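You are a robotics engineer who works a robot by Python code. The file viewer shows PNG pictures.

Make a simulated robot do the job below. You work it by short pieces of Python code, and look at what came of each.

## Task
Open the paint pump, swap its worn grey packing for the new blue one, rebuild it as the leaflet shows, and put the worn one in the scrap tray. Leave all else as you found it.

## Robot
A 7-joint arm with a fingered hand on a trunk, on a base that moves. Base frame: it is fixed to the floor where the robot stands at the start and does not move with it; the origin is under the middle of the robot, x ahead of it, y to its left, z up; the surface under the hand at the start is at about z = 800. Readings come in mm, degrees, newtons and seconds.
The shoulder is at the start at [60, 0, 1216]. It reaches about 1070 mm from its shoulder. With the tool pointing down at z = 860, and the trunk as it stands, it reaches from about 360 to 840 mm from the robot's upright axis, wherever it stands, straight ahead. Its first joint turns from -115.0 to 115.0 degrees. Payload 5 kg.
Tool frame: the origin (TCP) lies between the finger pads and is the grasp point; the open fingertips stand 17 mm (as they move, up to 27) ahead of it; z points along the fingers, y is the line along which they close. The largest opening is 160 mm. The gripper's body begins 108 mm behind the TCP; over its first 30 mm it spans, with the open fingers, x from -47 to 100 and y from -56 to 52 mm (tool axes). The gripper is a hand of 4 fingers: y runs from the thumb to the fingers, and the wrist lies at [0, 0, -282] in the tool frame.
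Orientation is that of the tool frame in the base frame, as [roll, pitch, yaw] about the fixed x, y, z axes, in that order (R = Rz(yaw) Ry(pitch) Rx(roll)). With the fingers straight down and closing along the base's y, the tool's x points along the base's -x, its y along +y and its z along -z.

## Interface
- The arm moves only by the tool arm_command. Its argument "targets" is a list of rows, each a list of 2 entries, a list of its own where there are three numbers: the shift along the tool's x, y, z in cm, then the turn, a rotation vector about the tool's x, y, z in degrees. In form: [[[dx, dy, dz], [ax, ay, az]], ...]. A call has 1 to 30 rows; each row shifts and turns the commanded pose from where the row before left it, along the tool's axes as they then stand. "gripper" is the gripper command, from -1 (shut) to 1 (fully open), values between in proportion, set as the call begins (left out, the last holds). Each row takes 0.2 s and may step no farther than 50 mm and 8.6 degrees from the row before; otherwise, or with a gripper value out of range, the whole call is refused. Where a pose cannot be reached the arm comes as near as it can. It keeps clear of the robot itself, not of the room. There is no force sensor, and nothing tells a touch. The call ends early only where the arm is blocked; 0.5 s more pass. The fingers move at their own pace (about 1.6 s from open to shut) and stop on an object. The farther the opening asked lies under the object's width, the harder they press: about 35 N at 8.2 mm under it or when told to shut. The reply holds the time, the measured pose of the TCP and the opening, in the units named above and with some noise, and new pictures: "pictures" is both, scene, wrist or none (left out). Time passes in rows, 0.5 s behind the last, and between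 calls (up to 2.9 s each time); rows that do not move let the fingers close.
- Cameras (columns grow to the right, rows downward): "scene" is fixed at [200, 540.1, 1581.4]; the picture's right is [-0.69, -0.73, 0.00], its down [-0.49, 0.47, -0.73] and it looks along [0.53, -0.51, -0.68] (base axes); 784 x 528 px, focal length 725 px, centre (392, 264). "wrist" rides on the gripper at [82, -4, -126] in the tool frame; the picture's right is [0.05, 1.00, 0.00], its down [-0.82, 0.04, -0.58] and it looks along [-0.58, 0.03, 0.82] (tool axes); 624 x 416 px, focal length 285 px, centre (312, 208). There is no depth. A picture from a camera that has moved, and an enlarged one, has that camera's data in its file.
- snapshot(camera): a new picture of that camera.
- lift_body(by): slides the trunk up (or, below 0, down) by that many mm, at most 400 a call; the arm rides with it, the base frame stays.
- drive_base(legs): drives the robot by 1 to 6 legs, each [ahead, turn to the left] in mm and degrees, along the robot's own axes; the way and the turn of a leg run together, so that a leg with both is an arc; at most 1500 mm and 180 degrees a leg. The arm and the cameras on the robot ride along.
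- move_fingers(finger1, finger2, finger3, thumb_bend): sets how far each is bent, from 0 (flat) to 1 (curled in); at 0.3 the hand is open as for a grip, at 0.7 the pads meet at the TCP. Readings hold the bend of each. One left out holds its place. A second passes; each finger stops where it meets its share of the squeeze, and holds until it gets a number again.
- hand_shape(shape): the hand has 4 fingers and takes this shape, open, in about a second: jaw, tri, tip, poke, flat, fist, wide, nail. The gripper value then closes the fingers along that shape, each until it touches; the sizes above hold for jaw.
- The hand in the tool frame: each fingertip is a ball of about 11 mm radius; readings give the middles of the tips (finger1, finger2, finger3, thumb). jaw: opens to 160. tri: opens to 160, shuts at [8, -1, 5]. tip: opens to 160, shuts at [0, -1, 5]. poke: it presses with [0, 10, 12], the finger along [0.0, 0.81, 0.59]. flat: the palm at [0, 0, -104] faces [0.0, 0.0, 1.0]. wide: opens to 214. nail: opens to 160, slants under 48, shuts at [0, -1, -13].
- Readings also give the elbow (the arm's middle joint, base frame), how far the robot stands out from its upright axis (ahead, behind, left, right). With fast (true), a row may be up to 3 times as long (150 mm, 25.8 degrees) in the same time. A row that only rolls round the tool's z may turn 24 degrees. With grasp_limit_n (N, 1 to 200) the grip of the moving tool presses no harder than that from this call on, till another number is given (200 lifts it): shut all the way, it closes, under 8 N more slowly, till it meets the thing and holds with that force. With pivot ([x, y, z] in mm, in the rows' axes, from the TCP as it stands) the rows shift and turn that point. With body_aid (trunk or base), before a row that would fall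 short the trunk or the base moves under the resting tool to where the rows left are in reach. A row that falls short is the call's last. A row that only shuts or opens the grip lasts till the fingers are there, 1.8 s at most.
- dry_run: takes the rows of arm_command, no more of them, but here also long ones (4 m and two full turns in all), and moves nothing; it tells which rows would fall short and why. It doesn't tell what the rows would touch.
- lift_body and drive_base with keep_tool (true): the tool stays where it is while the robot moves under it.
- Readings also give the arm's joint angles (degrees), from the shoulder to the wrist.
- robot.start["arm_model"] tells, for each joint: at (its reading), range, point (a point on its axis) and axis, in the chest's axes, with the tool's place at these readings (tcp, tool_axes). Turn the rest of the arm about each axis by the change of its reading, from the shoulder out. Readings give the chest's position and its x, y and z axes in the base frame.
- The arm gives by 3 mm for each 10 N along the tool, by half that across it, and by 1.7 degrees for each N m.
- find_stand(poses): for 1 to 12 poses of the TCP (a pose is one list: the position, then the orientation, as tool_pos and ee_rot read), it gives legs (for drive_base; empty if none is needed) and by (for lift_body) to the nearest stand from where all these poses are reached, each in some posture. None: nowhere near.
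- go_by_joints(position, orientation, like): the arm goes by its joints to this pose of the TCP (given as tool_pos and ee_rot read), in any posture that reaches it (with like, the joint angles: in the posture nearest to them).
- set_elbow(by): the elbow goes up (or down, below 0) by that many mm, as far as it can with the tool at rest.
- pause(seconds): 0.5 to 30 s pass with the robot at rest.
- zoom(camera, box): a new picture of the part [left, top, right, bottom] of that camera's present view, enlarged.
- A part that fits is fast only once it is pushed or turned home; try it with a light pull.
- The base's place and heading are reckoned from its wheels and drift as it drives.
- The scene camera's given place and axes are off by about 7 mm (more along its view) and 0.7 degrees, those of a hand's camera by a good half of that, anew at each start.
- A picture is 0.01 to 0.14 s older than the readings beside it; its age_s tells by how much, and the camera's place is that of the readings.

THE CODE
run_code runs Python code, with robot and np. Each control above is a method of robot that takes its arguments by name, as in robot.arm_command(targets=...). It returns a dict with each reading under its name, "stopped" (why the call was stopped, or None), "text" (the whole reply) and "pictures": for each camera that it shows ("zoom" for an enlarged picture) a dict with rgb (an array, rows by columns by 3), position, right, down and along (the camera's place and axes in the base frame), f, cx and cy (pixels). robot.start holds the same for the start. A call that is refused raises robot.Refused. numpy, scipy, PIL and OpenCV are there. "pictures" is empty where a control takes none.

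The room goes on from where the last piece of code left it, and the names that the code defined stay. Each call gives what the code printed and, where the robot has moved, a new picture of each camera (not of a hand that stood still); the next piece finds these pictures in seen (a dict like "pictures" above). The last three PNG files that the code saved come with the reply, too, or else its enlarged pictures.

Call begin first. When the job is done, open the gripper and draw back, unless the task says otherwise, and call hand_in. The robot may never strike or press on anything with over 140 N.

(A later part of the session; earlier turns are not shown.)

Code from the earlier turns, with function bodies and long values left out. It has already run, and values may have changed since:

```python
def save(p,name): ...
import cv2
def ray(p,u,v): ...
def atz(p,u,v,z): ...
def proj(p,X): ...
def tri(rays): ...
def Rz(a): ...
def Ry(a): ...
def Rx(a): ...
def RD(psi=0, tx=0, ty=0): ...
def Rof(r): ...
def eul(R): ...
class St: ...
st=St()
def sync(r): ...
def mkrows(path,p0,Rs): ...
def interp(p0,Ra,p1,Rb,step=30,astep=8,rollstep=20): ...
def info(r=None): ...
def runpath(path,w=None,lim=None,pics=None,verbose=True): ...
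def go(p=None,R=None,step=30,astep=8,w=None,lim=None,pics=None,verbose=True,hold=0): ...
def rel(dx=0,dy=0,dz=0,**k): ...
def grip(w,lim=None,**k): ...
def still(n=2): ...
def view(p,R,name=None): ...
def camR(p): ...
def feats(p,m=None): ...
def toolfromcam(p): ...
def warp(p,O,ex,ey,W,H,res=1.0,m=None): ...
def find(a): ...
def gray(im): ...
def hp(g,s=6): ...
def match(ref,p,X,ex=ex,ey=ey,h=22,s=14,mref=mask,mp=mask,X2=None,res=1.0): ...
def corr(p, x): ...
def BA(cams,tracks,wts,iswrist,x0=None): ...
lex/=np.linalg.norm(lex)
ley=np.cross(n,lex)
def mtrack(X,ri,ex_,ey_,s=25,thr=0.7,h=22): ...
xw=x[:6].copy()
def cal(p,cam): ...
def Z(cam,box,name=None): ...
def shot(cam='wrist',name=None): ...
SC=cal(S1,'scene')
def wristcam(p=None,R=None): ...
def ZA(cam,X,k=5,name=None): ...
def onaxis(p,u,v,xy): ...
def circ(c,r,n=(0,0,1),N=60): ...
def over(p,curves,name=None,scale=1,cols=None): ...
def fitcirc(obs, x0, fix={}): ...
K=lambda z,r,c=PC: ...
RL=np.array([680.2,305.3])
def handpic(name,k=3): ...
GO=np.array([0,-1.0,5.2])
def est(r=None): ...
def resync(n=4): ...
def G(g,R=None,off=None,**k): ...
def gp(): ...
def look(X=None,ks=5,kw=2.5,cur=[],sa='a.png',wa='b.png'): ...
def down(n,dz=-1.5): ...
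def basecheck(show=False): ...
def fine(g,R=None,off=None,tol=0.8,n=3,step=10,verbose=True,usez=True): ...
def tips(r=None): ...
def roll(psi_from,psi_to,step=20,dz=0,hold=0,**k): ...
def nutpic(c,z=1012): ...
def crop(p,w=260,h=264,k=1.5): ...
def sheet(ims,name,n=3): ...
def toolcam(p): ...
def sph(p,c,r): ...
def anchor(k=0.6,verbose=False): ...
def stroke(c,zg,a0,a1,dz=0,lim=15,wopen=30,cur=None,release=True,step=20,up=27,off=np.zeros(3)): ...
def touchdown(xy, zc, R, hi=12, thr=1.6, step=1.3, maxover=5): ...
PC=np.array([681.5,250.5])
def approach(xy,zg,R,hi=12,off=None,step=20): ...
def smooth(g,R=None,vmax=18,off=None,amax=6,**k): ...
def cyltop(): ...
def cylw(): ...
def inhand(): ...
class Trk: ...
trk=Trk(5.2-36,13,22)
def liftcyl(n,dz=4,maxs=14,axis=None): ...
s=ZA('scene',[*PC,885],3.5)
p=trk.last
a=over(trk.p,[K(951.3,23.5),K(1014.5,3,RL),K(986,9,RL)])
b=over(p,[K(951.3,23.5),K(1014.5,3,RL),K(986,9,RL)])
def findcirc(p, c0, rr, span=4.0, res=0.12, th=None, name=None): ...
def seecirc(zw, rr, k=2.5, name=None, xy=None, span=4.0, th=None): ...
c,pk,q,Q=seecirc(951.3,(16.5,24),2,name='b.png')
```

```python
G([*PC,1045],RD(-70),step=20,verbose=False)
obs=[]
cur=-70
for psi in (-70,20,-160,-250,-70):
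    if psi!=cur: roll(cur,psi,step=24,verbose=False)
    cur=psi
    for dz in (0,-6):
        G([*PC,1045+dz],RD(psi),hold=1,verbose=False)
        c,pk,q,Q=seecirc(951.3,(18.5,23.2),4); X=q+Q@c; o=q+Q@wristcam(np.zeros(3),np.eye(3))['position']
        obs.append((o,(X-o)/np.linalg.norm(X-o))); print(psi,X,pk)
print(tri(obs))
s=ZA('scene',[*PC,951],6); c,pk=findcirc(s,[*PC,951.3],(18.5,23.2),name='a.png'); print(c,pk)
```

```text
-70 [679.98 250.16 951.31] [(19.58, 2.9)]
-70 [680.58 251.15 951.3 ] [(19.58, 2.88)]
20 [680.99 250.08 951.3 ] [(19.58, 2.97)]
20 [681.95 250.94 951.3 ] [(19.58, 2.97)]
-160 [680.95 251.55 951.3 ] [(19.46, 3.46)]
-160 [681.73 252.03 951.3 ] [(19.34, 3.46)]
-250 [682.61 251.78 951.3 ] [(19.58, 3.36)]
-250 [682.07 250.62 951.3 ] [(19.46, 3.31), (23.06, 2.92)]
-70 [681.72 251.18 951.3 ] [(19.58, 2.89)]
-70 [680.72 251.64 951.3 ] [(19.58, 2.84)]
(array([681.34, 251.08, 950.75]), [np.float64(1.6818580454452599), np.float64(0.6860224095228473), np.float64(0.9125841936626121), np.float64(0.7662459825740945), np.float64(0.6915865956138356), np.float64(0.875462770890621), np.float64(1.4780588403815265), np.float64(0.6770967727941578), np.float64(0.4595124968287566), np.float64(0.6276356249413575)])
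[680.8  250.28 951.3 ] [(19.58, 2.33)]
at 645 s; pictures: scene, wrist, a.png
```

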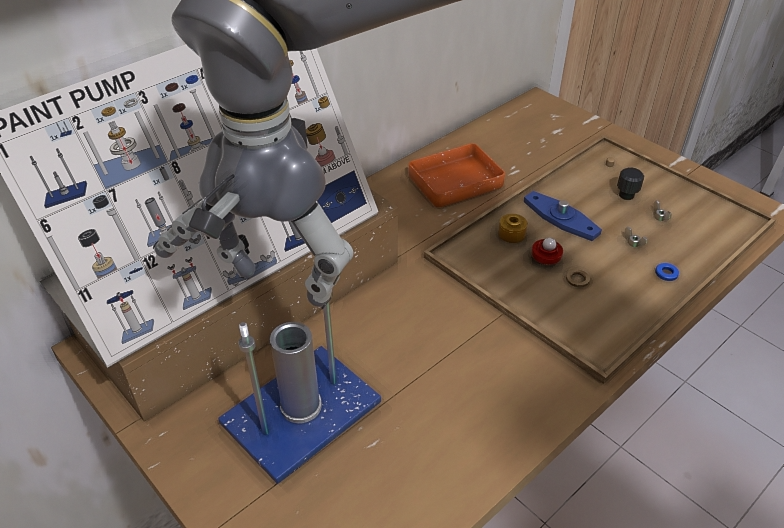

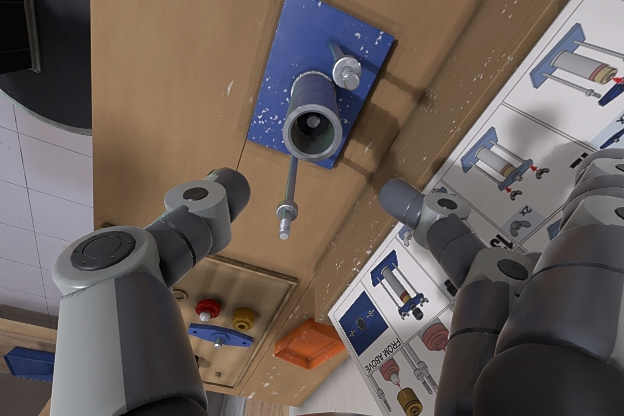

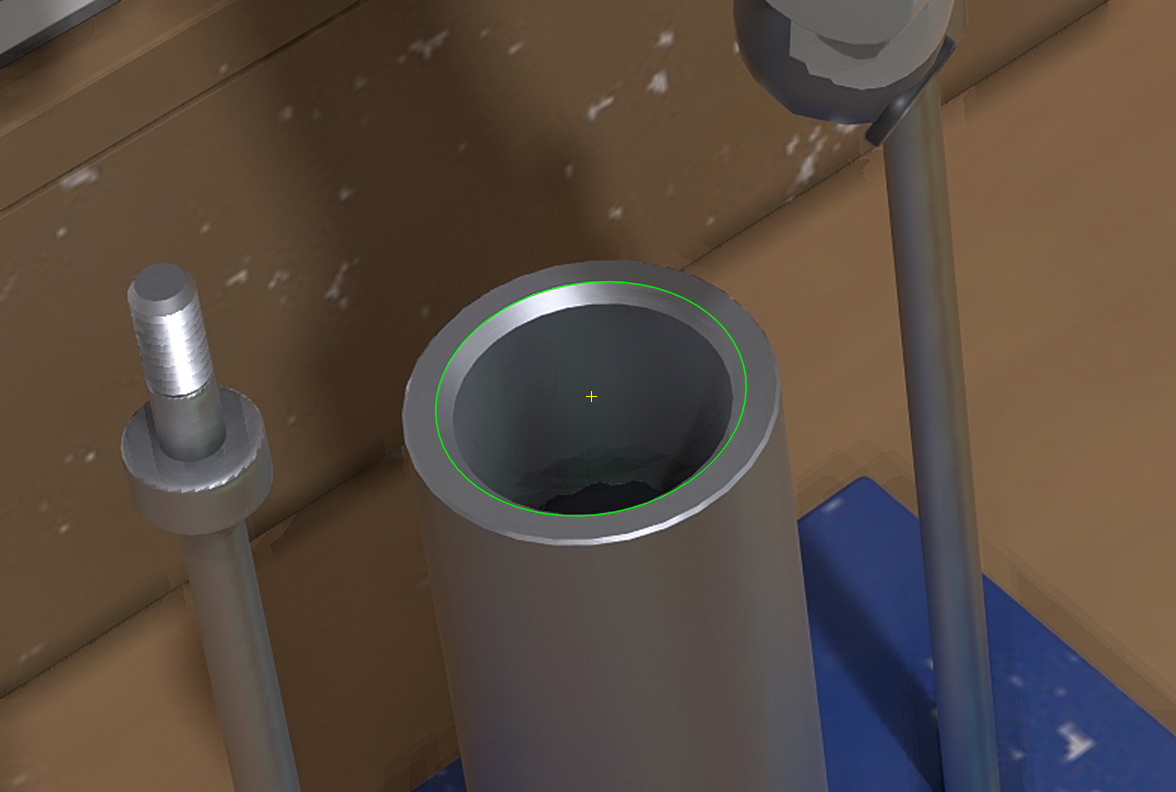

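```python
PC=np.array([681.4,251.1])
G([520,150,1100],RD(-70),step=30,verbose=False)
Sn=shot('scene')
LC=np.array([855.6,205.57,997.52])
def leafcheck():
    Sn=shot('scene'); out=[]
    for a,b in ((-120,-40),(-100,60),(120,-40),(100,60)):
        X=LC+a*lex+b*ley; m=match(SC,Sn,X,lex,ley,mref=None,mp=None,s=20)
        out.append(None if m is None or m[1]<0.6 else (m[0]-proj(SC,X)).round(1).tolist())
    print('leaflet shift px',out)
leafcheck()
def mf(**k):
    r=robot.move_fingers(**k); st.r=r; return r
for k in (dict(finger1=0.3,finger3=0.3),dict(finger2=0.7,thumb_bend=0.5),dict(finger2=0.75,thumb_bend=0.45),dict(finger2=0.8,thumb_bend=0.4),dict(finger2=0.85),dict(finger2=0.45,thumb_bend=0.75),dict(finger2=0.4,thumb_bend=0.8),dict(finger2=0.55,thumb_bend=0.55)):
    r=mf(**k); r=robot.pause(seconds=0.7); print(k,r['fingertips'],r['bend'],r['width'],r['shape'])
```

```text
leaflet shift px [[-2.2, -2.1], [-2.6, -2.1], [-1.7, -1.1], [-2.0, -1.0]]
{'finger1': 0.3, 'finger3': 0.3} [[29.6, 95.1, 4.5], [0.1, 45.5, 5.8], [-29.3, 95.2, 5.2], [0.1, -47.2, 2.9]] [0.26, 0.53, 0.26, 0.53] 130.6 fingers
{'finger2': 0.7, 'thumb_bend': 0.5} [[29.9, 91.3, 6.4], [-0.3, 14.7, 7.1], [-29.2, 90.2, 6.4], [0.4, -51.1, 3.7]] [0.3, 0.68, 0.3, 0.49] 130.1 fingers
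{'finger2': 0.75, 'thumb_bend': 0.45} [[29.9, 91.3, 6.4], [-0.2, -0.5, -0.7], [-29.2, 90.2, 6.4], [0.2, -61.6, 4.4]] [0.3, 0.75, 0.3, 0.46] 140.4 fingers
{'finger2': 0.8, 'thumb_bend': 0.4} [[29.9, 91.3, 6.4], [-0.6, -8.8, -10.0], [-29.2, 90.2, 6.4], [-0.2, -73.0, 4.1]] [0.3, 0.8, 0.3, 0.41] 151.6 fingers
{'finger2': 0.85} [[29.9, 91.3, 6.4], [0.5, -16.0, -19.5], [-29.2, 90.2, 6.4], [0.8, -69.4, 0.8]] [0.3, 0.85, 0.3, 0.35] 147.1 fingers
{'finger2': 0.45, 'thumb_bend': 0.75} [[29.9, 91.3, 6.4], [-0.2, 26.2, 3.9], [-29.2, 90.2, 6.4], [-0.4, -7.1, -0.4]] [0.3, 0.63, 0.3, 0.71] 88.7 fingers
{'finger2': 0.4, 'thumb_bend': 0.8} [[29.9, 91.3, 6.4], [-0.2, 70.1, 6.6], [-29.2, 90.2, 6.4], [-0.2, 5.6, -6.8]] [0.3, 0.4, 0.3, 0.8] 75.8 fingers
{'finger2': 0.55, 'thumb_bend': 0.55} [[29.9, 91.3, 6.4], [0.1, 40.4, 7.2], [-29.2, 90.2, 6.4], [-0.1, -42.1, 3.5]] [0.3, 0.55, 0.3, 0.55] 120.4 fingers
at 662 s; pictures: scene, wrist
```

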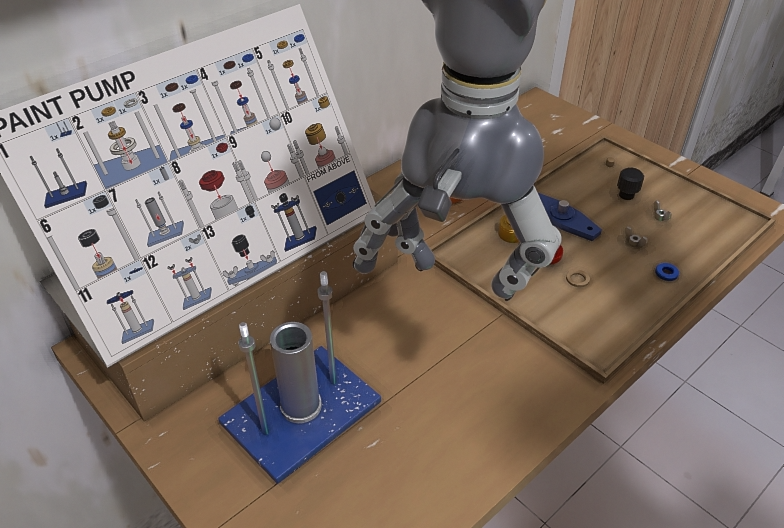

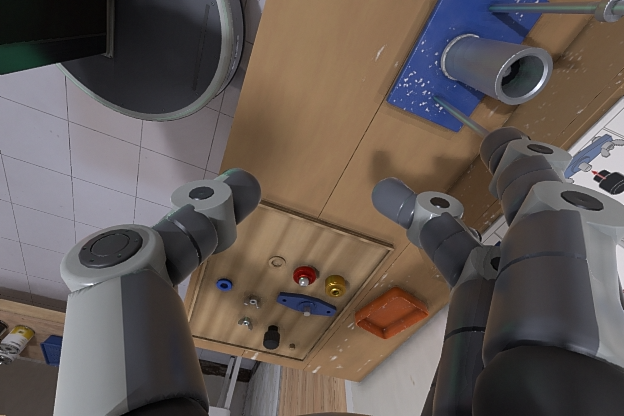

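```python
def pinch(wd,c=-1.0,settle=0.5,**k):
    y2=c+wd/2+11; yt=c-wd/2-12
    r=mf(finger2=float(0.7-(y2-11)/197),thumb_bend=float(0.7-(-13-yt)/200),**k)
    if settle: r=robot.pause(seconds=settle); st.r=r
    t=r['fingertips']; print('pinch %.1f'%wd,'gap %.1f'%(t[1][1]-t[3][1]-23),'mid %.1f'%((t[1][1]+t[3][1]+1)/2),t[1],t[3]); return r
def centre(zw,rr,want=(0,-1),k=2.5,n=4,tol=0.45,xy=None,name=None,th=None,span=4.0):
    for i in range(n):
        c,pk,q,Q=seecirc(zw,rr,k,xy=xy,name=name,th=th,span=span); d=c[:2]-np.array(want); print('centre',c,pk)
        if np.abs(d).max()<tol: break
        if i<n-1: go(st.p+st.R@np.array([*(0.8*d),0]),hold=1,verbose=False)
    return c
pinch(66,finger1=0.33,finger3=0.33)
G([*PC,1050],RD(-70),step=30,verbose=False,hold=1); anchor(0.6)
G([*PC,940],RD(-70),step=20,verbose=False,hold=1); anchor(0.6)
approach(PC,913,RD(-70),hi=10)
c=centre(950.8,(18.5,23.0),k=2,name='a.png')
go(lim=25,verbose=False)
pinch(50); pinch(46); pinch(42); info(); print(est()[0]-st.p)
trk=Trk(c[2],13,22); save(trk.p,'b.png')
```

```text
pinch 66.0 gap 64.9 mid 0.8 [0.0, 44.2, 6.5] [-0.1, -43.7, 3.5]
approach resid [0.72 1.15 1.18]
centre [ -0.64  -2.37 -31.41] [(19.58, 2.36)]
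centre [ -0.06  -1.1  -31.71] [(19.58, 2.43)]
pinch 50.0 gap 53.1 mid -0.8 [0.9, 36.8, 6.9] [-0.6, -39.3, 3.8]
pinch 46.0 gap 49.6 mid -0.5 [0.2, 35.3, 7.4] [-0.3, -37.3, 4.3]
pinch 42.0 gap 44.4 mid 1.2 [-0.5, 34.4, 6.1] [0.3, -33.0, 3.3]
t676 pos [682.3, 251.9, 919.7] err [0.53 0.86 1.03] rerr [-0.26 -0.02  0.17] w 107.0 tips [-0.5, 34.4, 6.1] [0.3, -33.0, 3.3] 
[0.29 0.09 0.22]
at 675 s; pictures: scene, wrist, a.png, b.png
```

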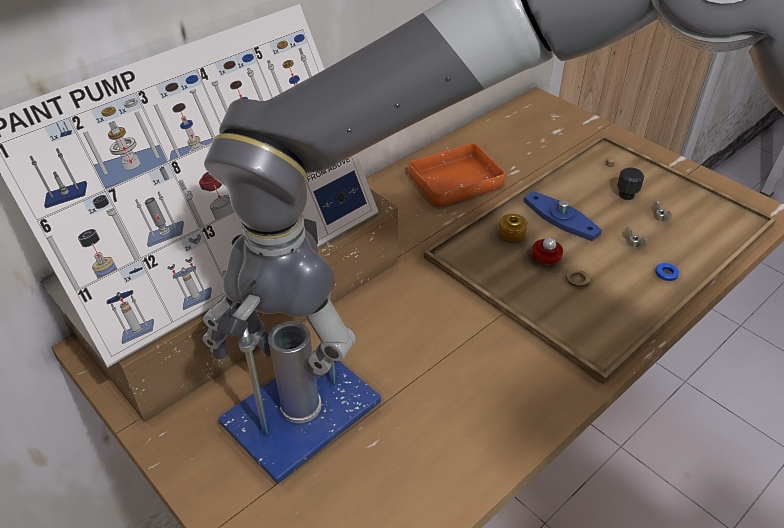

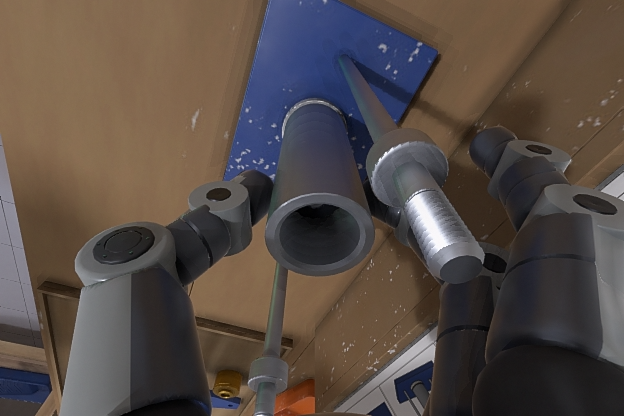

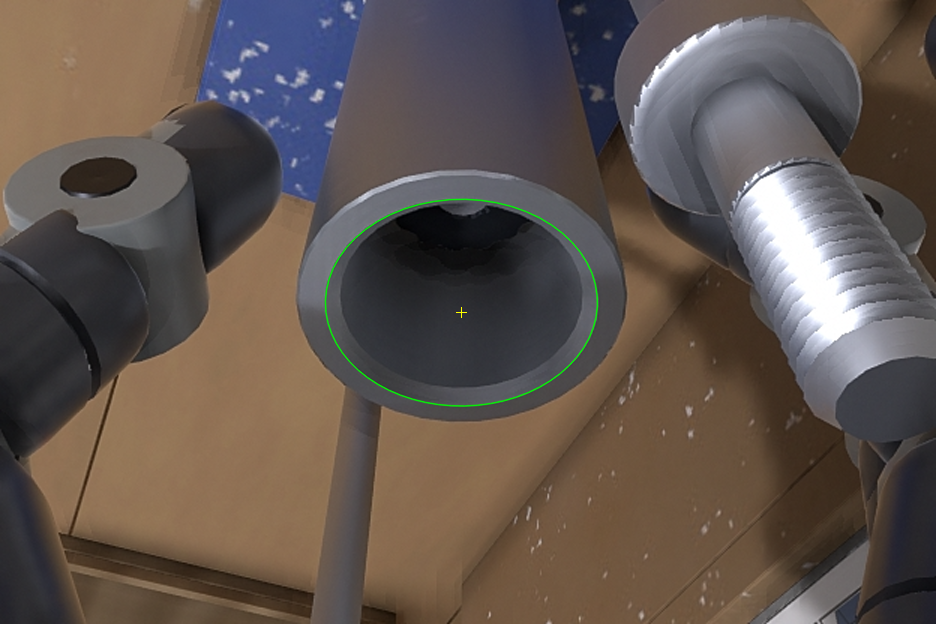

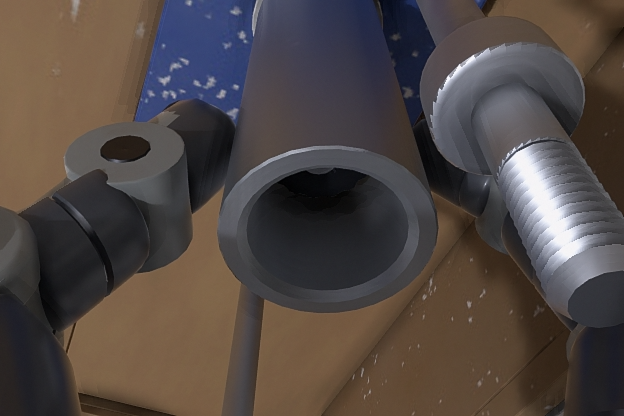

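```python
pinch(39,c=-2.5); info()
trk=Trk(c[2],13,22); t0=trk.p
def liftcyl(n,dz=3,maxs=12):
    for i in range(n):
        r=rel(dz=dz,step=1.5,hold=1,verbose=False); t=trk(); qc=toolfromcam(corr(trk.last,-xw))[0]; f=r['fingertips']
        print('z %.1f'%gp()[2],'read',np.array(r['tool_pos'])-st.p,'cam',qc-st.p,'gap %.1f'%(f[1][1]-f[3][1]-23),'slip',int(t[0]),int(t[1]),t[2])
        if abs(t[1])>maxs or abs(t[0])>maxs+4: print('slip stop'); return False
    return True
liftcyl(5)
sheet([t0['rgb'],trk.last['rgb']],'c.png',2); s=ZA('scene',[*PC,885],3.5,'b.png')
```

```text
pinch 39.0 gap 40.9 mid -3.1 [-0.7, 28.4, 6.6] [-0.2, -35.5, 5.1]
t677 pos [682.6, 251.3, 919.7] err [0.83 0.26 1.03] rerr [-0.26 -0.02  0.17] w 108.7 tips [-0.7, 28.4, 6.6] [-0.2, -35.5, 5.1] 
z 916.5 read [ 1.03 -0.34  0.63] cam [ 0.13 -0.48  0.42] gap 40.3 slip 0 -12 0.98
z 919.5 read [0.63 1.16 1.53] cam [-0.12  0.38  1.56] gap 40.3 slip -1 -18 0.93
slip stop
at 679 s; pictures: scene, wrist, c.png, b.png
```

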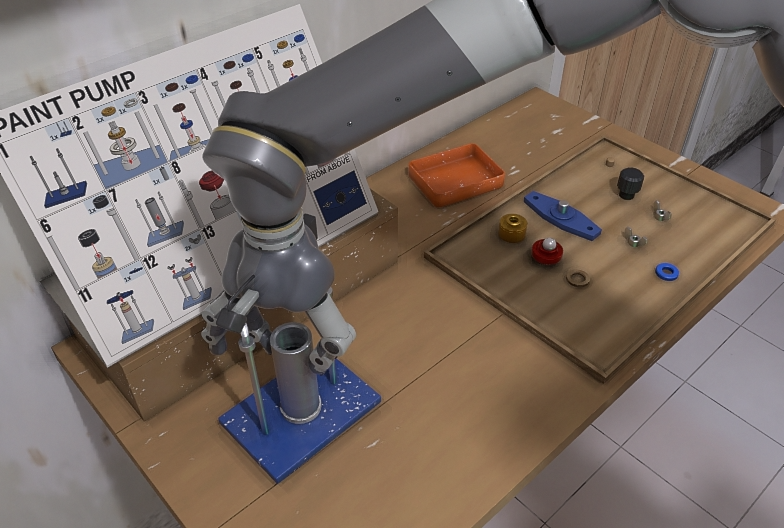

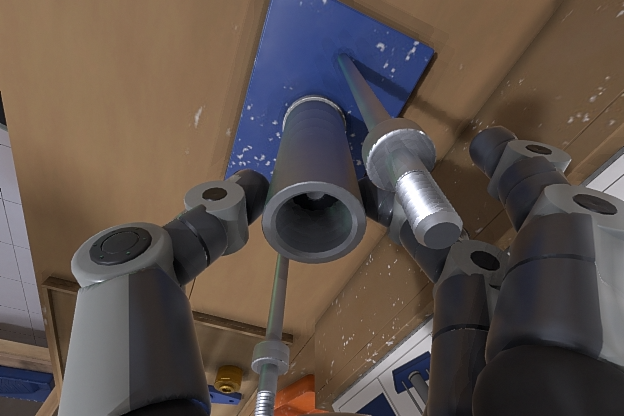

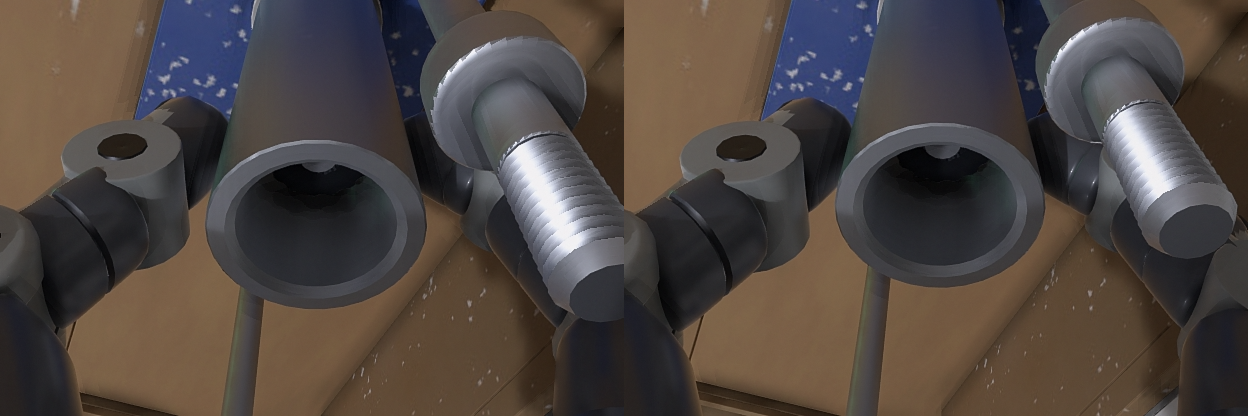

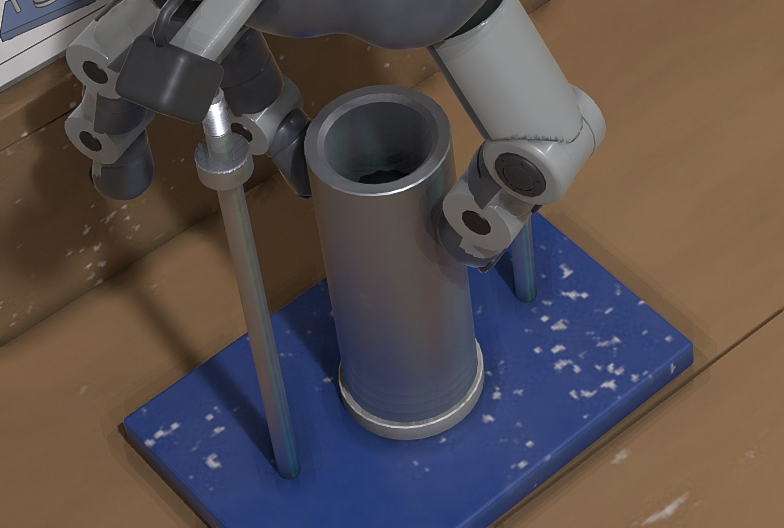

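```python
def b2(y): return float(0.7-(y-11)/197)
def bt(y): return float(0.7-(-13-y)/200)
def cylpos(zt):
    w=inhand(); c,pk=findcirc(toolcam(w),[0,-1,zt],(18.8,20.4),span=5); return c
zt=(est()[0][2]-950.8)
def probe(**k):
    mf(**k); r=robot.pause(seconds=0.5); st.r=r; f=r['fingertips']; c=cylpos(zt)
    print({a:round(b,3) for a,b in k.items()},'f2',f[1],'th',f[3],'cyl',c[:2],'d2 %.1f dt %.1f'%(f[1][1]-c[1],c[1]-f[3][1]),'arm',st.R.T@(np.array(r['tool_pos'])-st.p))
probe(finger2=b2(44),thumb_bend=bt(-46))
for y in (-38,-35,-32,-29): probe(thumb_bend=bt(y))
probe(thumb_bend=bt(-46))
for y in (36,33,30,27,24): probe(finger2=b2(y))
probe(finger2=b2(44))
```

```text
{'finger2': 0.532, 'thumb_bend': 0.535} f2 [-0.7, 43.8, 6.4] th [-0.4, -45.9, 3.9] cyl [ 0.34 -1.32] d2 45.1 dt 44.6 arm [ 0.91  0.89 -1.33]
{'thumb_bend': 0.575} f2 [-0.7, 43.8, 6.4] th [-0.3, -37.7, 4.0] cyl [ 0.34 -1.32] d2 45.1 dt 36.4 arm [ 0.91  0.89 -1.33]
{'thumb_bend': 0.59} f2 [-0.7, 43.8, 6.4] th [-0.7, -34.6, 4.1] cyl [0.46 0.12] d2 43.7 dt 34.7 arm [ 0.46  0.94 -1.73]
{'thumb_bend': 0.605} f2 [-0.7, 43.8, 6.4] th [-0.4, -31.9, 2.9] cyl [0.64 0.9 ] d2 42.9 dt 32.8 arm [ 0.31 -0.39 -1.73]
{'thumb_bend': 0.62} f2 [-0.7, 43.8, 6.4] th [0.1, -32.0, 5.4] cyl [2.62 1.44] d2 42.4 dt 33.4 arm [-0.76 -0.68 -3.22]
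{'thumb_bend': 0.535} f2 [-0.7, 43.8, 6.4] th [-0.9, -47.1, 2.9] cyl [ 0.88 -0.36] d2 44.2 dt 46.7 arm [ 0.15  1.79 -0.73]
{'finger2': 0.573} f2 [-0.2, 37.3, 5.7] th [-0.9, -47.1, 2.9] cyl [ 0.88 -0.36] d2 37.7 dt 46.7 arm [ 0.15  1.79 -0.73]
{'finger2': 0.588} f2 [-0.6, 33.8, 6.0] th [-0.9, -47.1, 2.9] cyl [ 0.88 -0.36] d2 34.2 dt 46.7 arm [ 0.15  1.79 -0.73]
{'finger2': 0.604} f2 [-0.1, 31.6, 5.8] th [-0.9, -47.1, 2.9] cyl [ 0.82 -1.5 ] d2 33.1 dt 45.6 arm [ 0.19  1.69 -0.63]
{'finger2': 0.619} f2 [0.2, 30.1, 5.4] th [-0.9, -47.1, 2.9] cyl [ 1.36 -2.22] d2 32.3 dt 44.9 arm [ 0.17  2.32 -1.13]
{'finger2': 0.634} f2 [-0.4, 29.1, 7.2] th [-0.9, -47.1, 2.9] cyl [ 2.44 -3.18] d2 32.3 dt 43.9 arm [ 0.33  2.17 -3.03]
{'finger2': 0.532} f2 [0.3, 43.6, 6.9] th [-0.9, -47.1, 2.9] cyl [ 1.06 -1.56] d2 45.2 dt 45.5 arm [ 0.55  1.29 -1.43]
at 698 s; pictures: scene, wrist, 979_zoom.png, 982_zoom.png, 985_zoom.png
```

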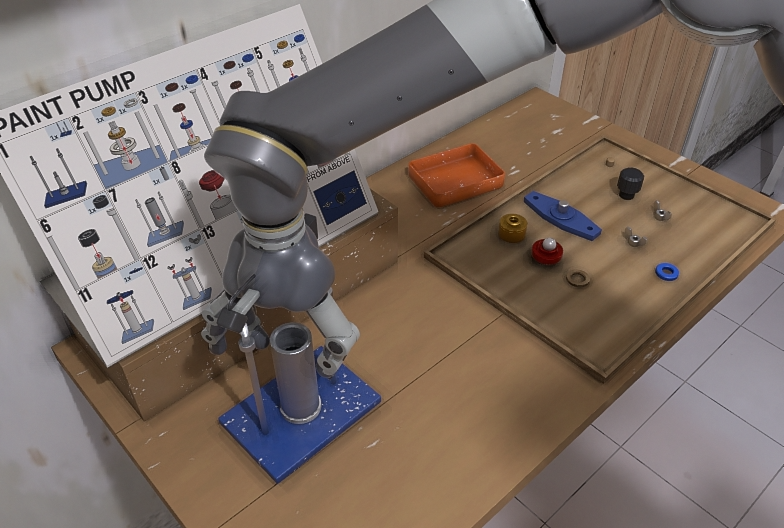

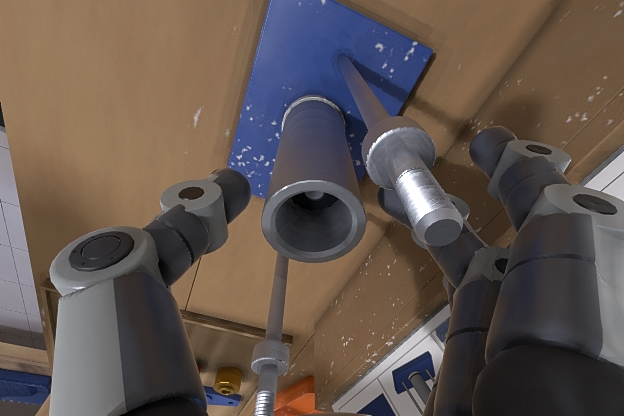

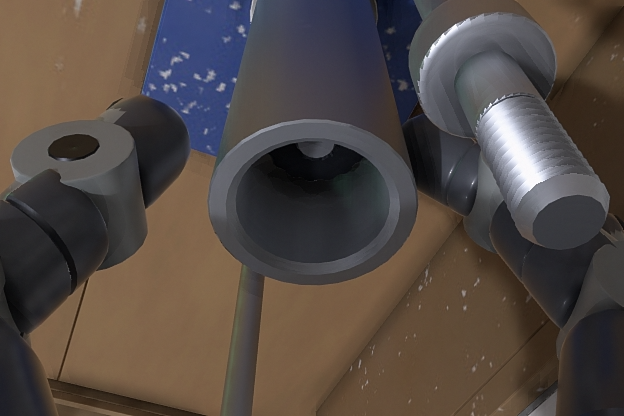

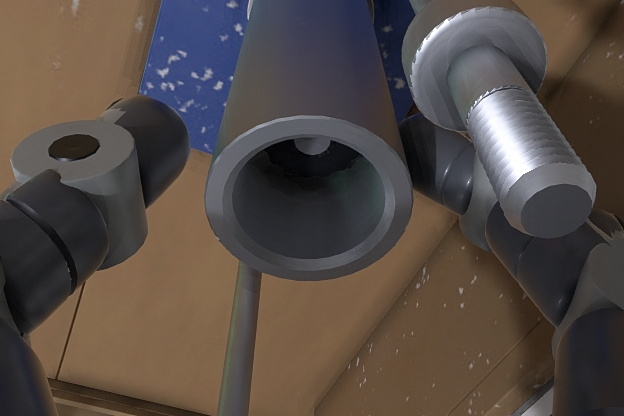

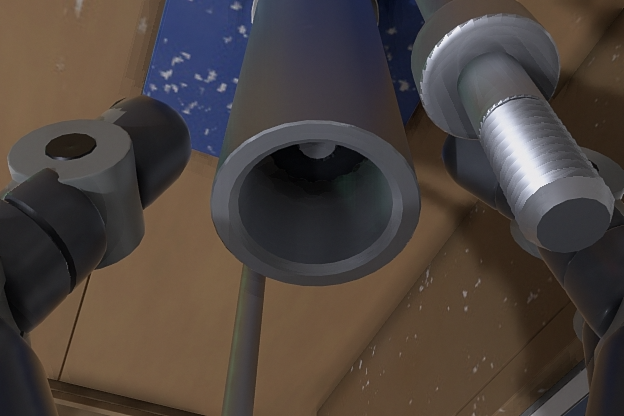

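```python
G([*PC,975],RD(-70),step=15,verbose=False,hold=1)
r=robot.hand_shape(shape='tip') if False else None
G([*PC,1050],RD(-70),step=25,verbose=False,hold=1)
r=robot.hand_shape(shape='tip'); st.r=r
grip(62,hold=4); anchor(0.6)
approach(PC,929,RD(-70),hi=20)
c=centre(950.8,(18.5,23.0),k=2)
grip(0,lim=7,hold=6); f=st.r['fingertips']; print(f)
trk=Trk(c[2],13,22); t0=trk.p; print(cylpos(c[2]))
liftcyl(5)
sheet([t0['rgb'],trk.last['rgb']],'c.png',2); s=ZA('scene',[*PC,885],3.5,'b.png')
```

```text
t705 pos [682.5, 250.5, 1055.4] err [ 0.16 -0.94  0.2 ] rerr [-0.06 -0.13  0.1 ] w 63.3 tips [0.7, 42.5, 5.8] [-0.1, -43.7, 3.9] 
approach resid [-0.55 -1.07  0.51]
centre [  1.11  -0.51 -16.09] [(19.7, 2.66)]
centre [  0.47  -1.45 -17.85] [(19.46, 2.54)]
centre [ -1.03  -0.25 -17.49] [(19.58, 2.53)]
centre [  0.26  -1.93 -18.18] [(19.58, 2.65)]
t713 pos [682.8, 252.7, 933.8] err [ 0.23  1.05 -0.61] rerr [ 0.03 -0.15  0.06] w 42.8 tips [1.0, 30.7, 6.0] [0.1, -34.2, 3.9] 
[[29.8, 96.0, 4.3], [1.0, 30.7, 6.0], [-29.9, 93.6, 3.5], [0.1, -34.2, 3.9]]
[ -0.26  -1.08 -18.18]
z 932.2 read [-0.67  0.75 -1.01] cam [-1.89 -0.37 -2.17] gap 41.9 slip 1 -1 0.97
z 935.2 read [0.23 0.15 0.79] cam [-1.6   0.71  0.66] gap 41.9 slip 2 -1 0.92
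z 938.2 read [-0.67 -0.15 -0.21] cam [-0.81  0.04 -1.65] gap 41.9 slip 1 -1 0.9
z 941.2 read [-1.17  0.15  0.39] cam [-0.37 -0.14 -1.08] gap 41.9 slip 2 -1 0.89
z 944.2 read [-1.07  1.85  1.69] cam [-1.34  1.43  0.96] gap 36.0 slip -2 -38 0.6
slip stop
at 717 s; pictures: scene, wrist, c.png, b.png
```

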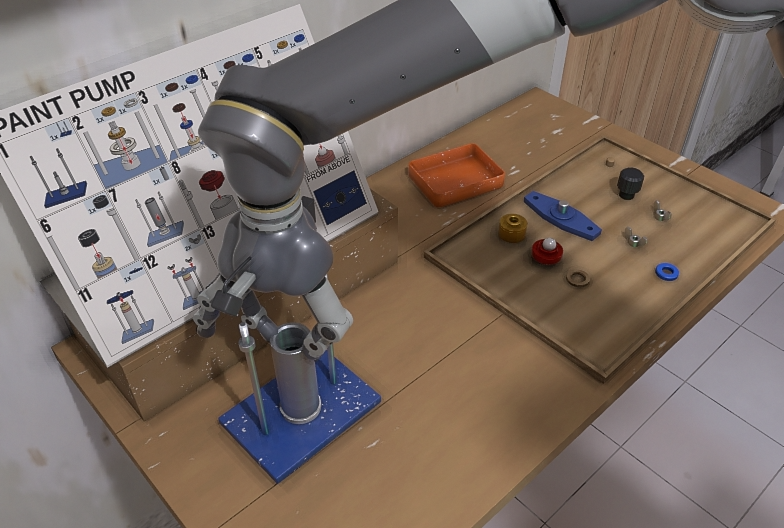

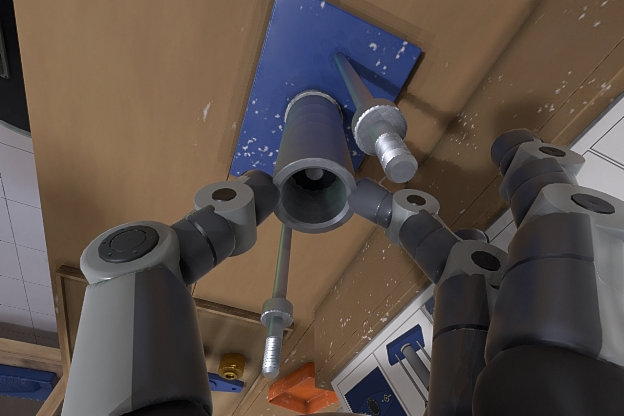

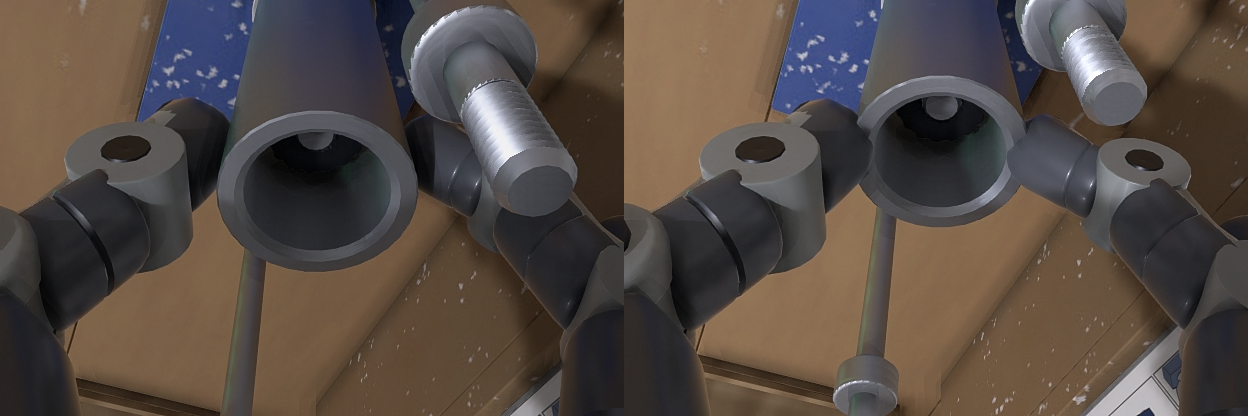

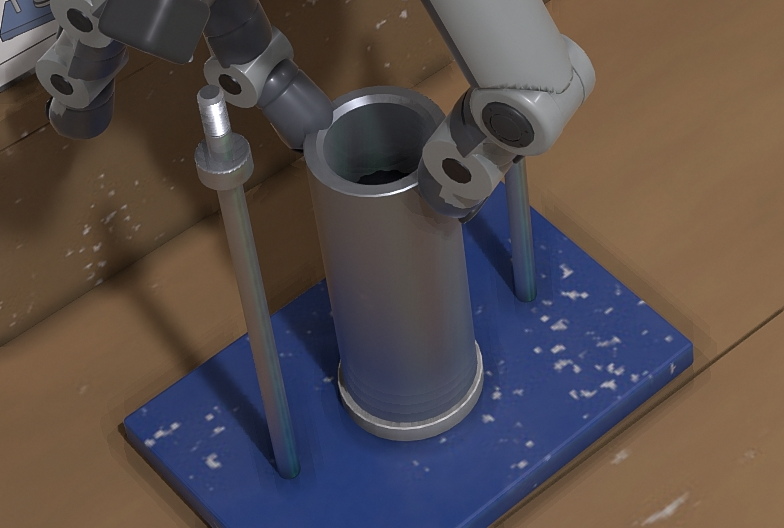

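```python
def gap(r=None):
    f=(r or st.r)['fingertips']; return round(f[1][1]-f[3][1]-23,1)
grip(58,hold=2,verbose=False)
for depth in (3,7,11,16,22,28):
    G([*PC,950.8-depth],RD(-70),step=5,hold=1,verbose=False); anchor(0.5)
    grip(0,lim=5,hold=5,verbose=False); g1=gap(); f1=st.r['fingertips']; q,Q=est(); c=cylpos(q[2]-950.8)
    grip(0,lim=12,hold=3,verbose=False); g2=gap(); f2=st.r['fingertips']; q2,_=est()
    print('depth %.1f'%(950.8-(q+Q@GO)[2]),'gap5',g1,f1[1],f1[3],'cyl',c[:2],'gap12',g2,'err',q2-st.p)
    grip(56,hold=1,verbose=False)
basecheck()
```

```text
depth 2.4 gap5 43.5 [0.1, 32.0, 6.4] [0.5, -34.5, 4.3] cyl [-0.44 -0.6 ] gap12 41.5 err [-0.72  1.4  -1.14]
depth 7.1 gap5 37.8 [-0.1, 28.6, 5.4] [-0.8, -32.2, 2.9] cyl [-0.2  -1.08] gap12 36.1 err [-0.23  0.62  0.68]
depth 11.2 gap5 43.7 [0.2, 32.4, 6.1] [0.1, -34.3, 4.1] cyl [ 0.64 -0.54] gap12 39.8 err [ 0.12  0.19 -0.33]
depth 15.2 gap5 42.9 [-0.3, 31.6, 6.2] [-0.6, -34.3, 3.3] cyl [ 0.34 -1.2 ] gap12 42.9 err [ 0.09 -0.05  0.24]
depth 23.5 gap5 38.6 [0.4, 29.5, 5.9] [-0.6, -32.1, 4.3] cyl [ 0.16 -1.68] gap12 34.8 err [-0.23  1.08 -0.09]
depth 27.9 gap5 43.4 [-0.9, 32.4, 5.8] [0.5, -34.0, 4.9] cyl [ 1.48 -0.66] gap12 41.2 err [ 0.09 -0.73 -0.02]
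base shift [[0.19, 0.15], [-0.14, 0.25], [-0.04, 0.32]]
at 752 s; pictures: scene, wrist, 1061_zoom.png, 1069_zoom.png, 1073_zoom.png
```

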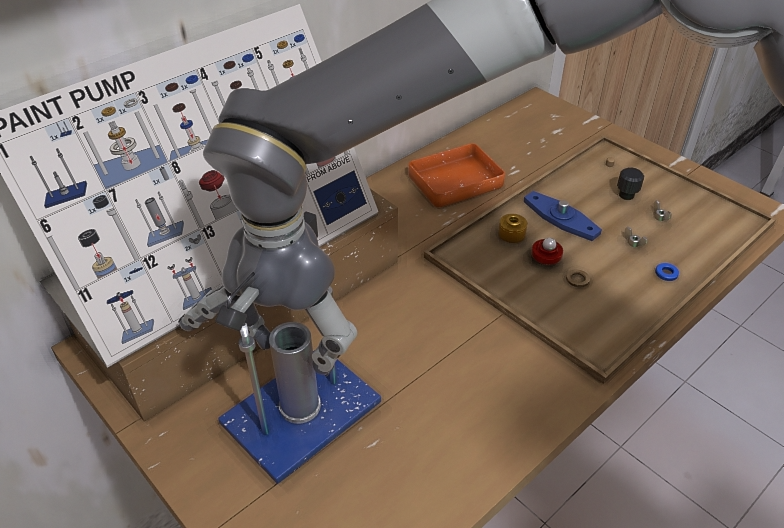

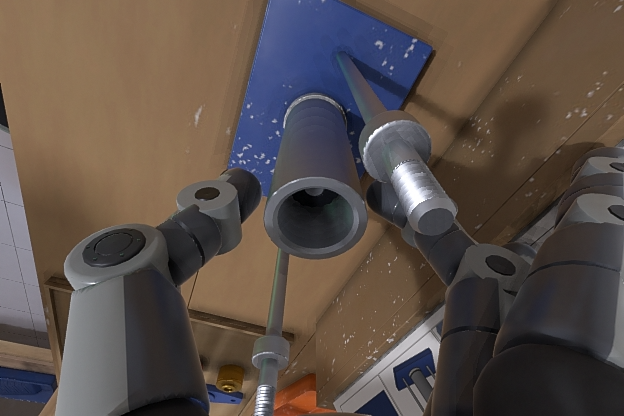

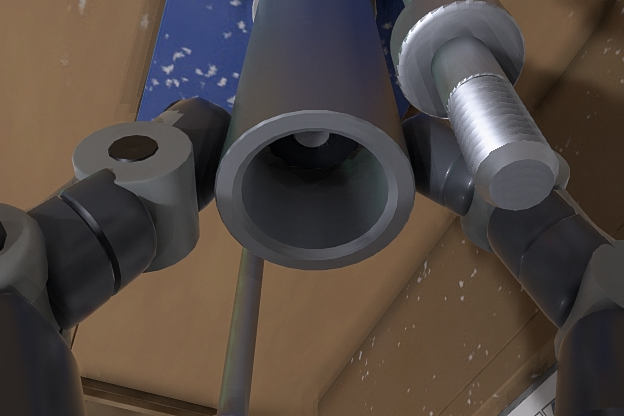

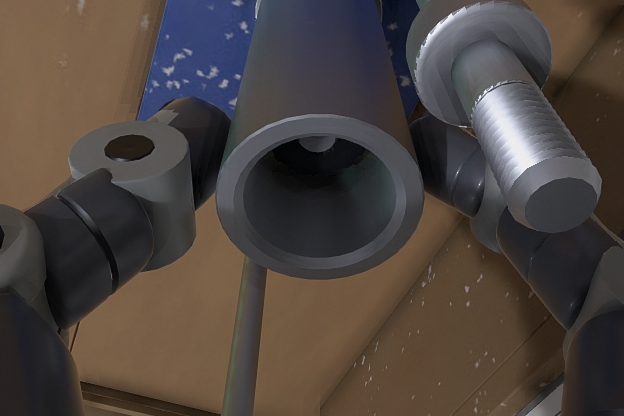

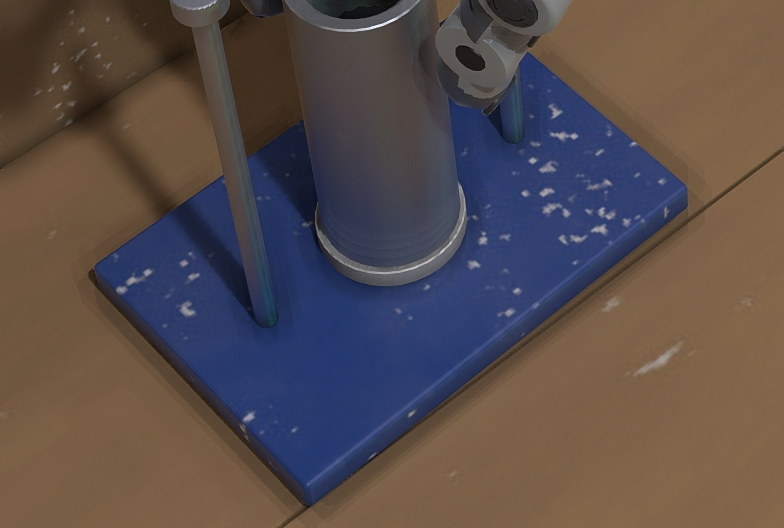

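```python
def trial(depth,psi,dx=0):
    G(np.array([*PC,950.8-depth])+RD(psi)[:,0]*dx,RD(psi),step=5,hold=1,verbose=False); anchor(0.5)
    grip(0,lim=5,hold=5,verbose=False); g1=gap(); f1=st.r['fingertips']; q,Q=est(); c=cylpos(q[2]-950.8); im=inhand()['rgb']
    r=robot.pause(seconds=2); g2=gap(r)
    print('psi',psi,'depth %.1f'%(950.8-(q+Q@GO)[2]),'gap',g1,g2,'w',st.r['width'],f1[1],f1[3],'f1',f1[0],'cyl',c[:2])
    grip(56,hold=1,verbose=False); return g1,im
res=[trial(23.5,-70) for i in range(4)]+[trial(7,-70) for i in range(3)]+[trial(15,-70) for i in range(2)]
sheet([im[:300,150:480] for g_,im in res],'a.png',3)
```

```text
psi -70 depth 23.7 gap 42.7 42.7 w 41.2 [1.0, 32.2, 5.5] [0.5, -33.5, 4.4] f1 [29.9, 104.7, 1.6] cyl [ 1.72 -0.78]
psi -70 depth 24.2 gap 43.0 43.0 w 41.6 [0.5, 32.8, 6.2] [0.0, -33.2, 4.1] f1 [29.4, 100.8, 2.9] cyl [ 1.3  -0.42]
psi -70 depth 24.1 gap 41.7 41.7 w 41.0 [-0.1, 30.3, 5.8] [-0.3, -34.4, 3.7] f1 [29.3, 101.1, 1.4] cyl [ 0.46 -1.38]
psi -70 depth 23.6 gap 42.7 42.7 w 41.4 [0.2, 32.0, 5.1] [0.5, -33.7, 3.7] f1 [30.6, 101.3, 1.1] cyl [ 1.18 -0.66]
psi -70 depth 8.6 gap 40.0 40.0 w 38.7 [0.5, 29.7, 7.3] [-0.3, -33.3, 4.0] f1 [30.6, 111.3, -3.9] cyl [-0.26 -1.14]
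psi -70 depth 5.7 gap 42.0 42.0 w 41.0 [-1.5, 31.3, 6.5] [0.6, -33.7, 3.7] f1 [29.4, 102.1, 1.5] cyl [ 0.16 -1.08]
psi -70 depth 7.5 gap 42.8 42.8 w 41.1 [0.3, 32.2, 5.8] [0.0, -33.6, 4.0] f1 [30.2, 111.3, -2.6] cyl [ 0.76 -0.36]
psi -70 depth 15.4 gap 42.2 42.2 w 42.5 [-0.2, 32.2, 6.0] [0.2, -33.0, 3.9] f1 [30.0, 103.3, 1.5] cyl [ 0.7  -0.24]
psi -70 depth 15.5 gap 42.7 42.5 w 43.0 [0.4, 31.8, 6.0] [0.2, -33.9, 3.7] f1 [29.6, 107.6, -2.5] cyl [ 0.76 -0.78]
at 808 s; pictures: scene, wrist, a.png
```

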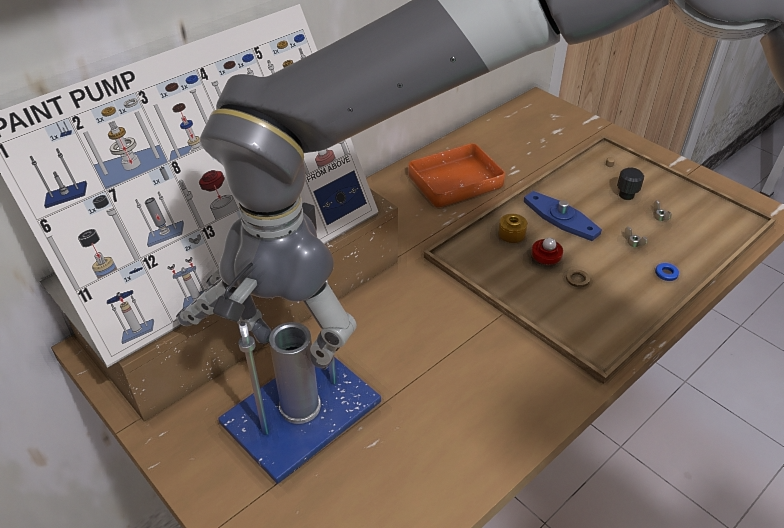

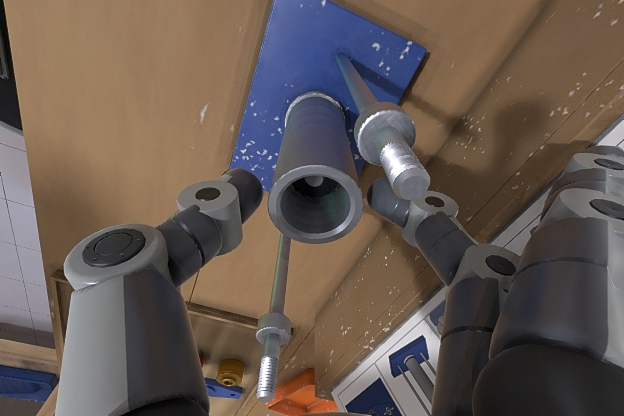

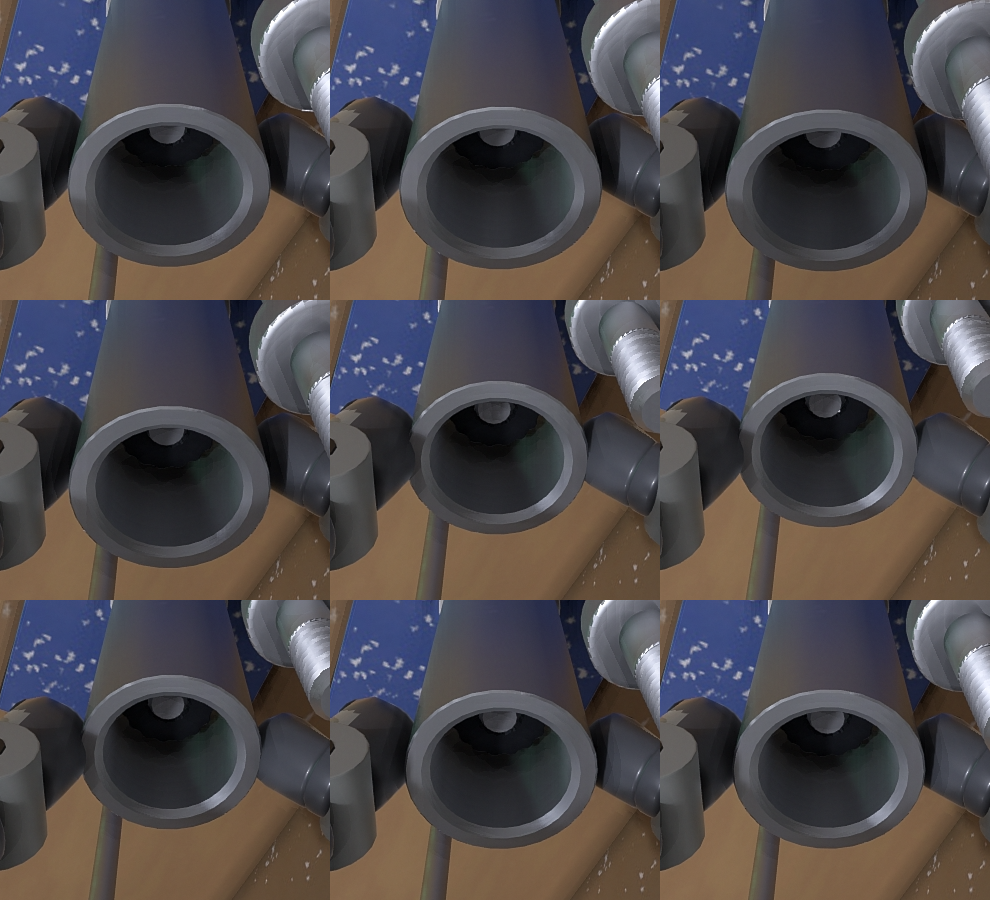

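```python
G([*PC,926],RD(-70),step=5,hold=1,verbose=False); anchor(0.5)
c=centre(950.8,(18.5,23.0),k=2,n=3,tol=0.6)
grip(0,lim=35,hold=6); print(gap(),st.r['fingertips'],est()[0]-st.p)
zt=est()[0][2]-950.8
trk=Trk(zt,13,22); t0=trk.p; print(cylpos(zt))
def liftcyl(n,dz=3,maxs=25,step=1.5):
    for i in range(n):
        r=rel(dz=dz,step=step,hold=1,verbose=False); t=trk(); qc=toolfromcam(corr(trk.last,-xw))[0]; f=r['fingertips']
        print('z %.1f'%gp()[2],'read',np.array(r['tool_pos'])-st.p,'cam',qc-st.p,'gap %.1f'%gap(),'slip',int(t[0]),int(t[1]),t[2])
        if abs(t[1])>maxs or abs(t[0])>maxs or np.abs(qc-st.p).max()>5: print('slip stop'); return False
    return True
liftcyl(6)
sheet([t0['rgb'],trk.last['rgb']],'c.png',2); s=ZA('scene',[*PC,885],3.5,'b.png')
```

```text
centre [  0.84  -0.27 -19.3 ] [(19.58, 2.62)]
centre [  0.32  -1.34 -18.98] [(19.46, 2.61)]
t813 pos [682.8, 252.8, 932.3] err [0.61 0.31 0.95] rerr [0.06 0.01 0.05] w 39.0 tips [0.4, 28.1, 5.5] [0.3, -31.0, 3.1] 
36.1 [[29.8, 98.0, 3.5], [0.4, 28.1, 5.5], [-30.0, 98.5, 3.0], [0.3, -31.0, 3.1]] [0.16 0.25 0.61]
[ -0.38  -1.5  -18.84]
z 929.2 read [ 0.71  2.61 -0.65] cam [ 0.52  1.41 -0.78] gap 34.7 slip -1 -1 0.99
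z 932.2 read [-0.69  0.41  0.55] cam [ 0.   -0.23  0.85] gap 34.7 slip 0 -2 0.95
z 935.2 read [-0.19  1.71  1.45] cam [ 1.45 -0.98  1.16] gap 34.7 slip 0 -2 0.93
z 938.2 read [ 1.51 -0.49  0.15] cam [ 1.14 -1.04  0.75] gap 34.1 slip 0 -1 0.92
z 941.2 read [3.11 0.01 0.45] cam [ 1.61 -1.08  0.23] gap 34.1 slip 0 -1 0.91
z 944.2 read [0.51 1.11 0.35] cam [ 0.65 -0.24  1.45] gap 34.1 slip 0 -1 0.92
at 818 s; pictures: scene, wrist, c.png, b.png
```

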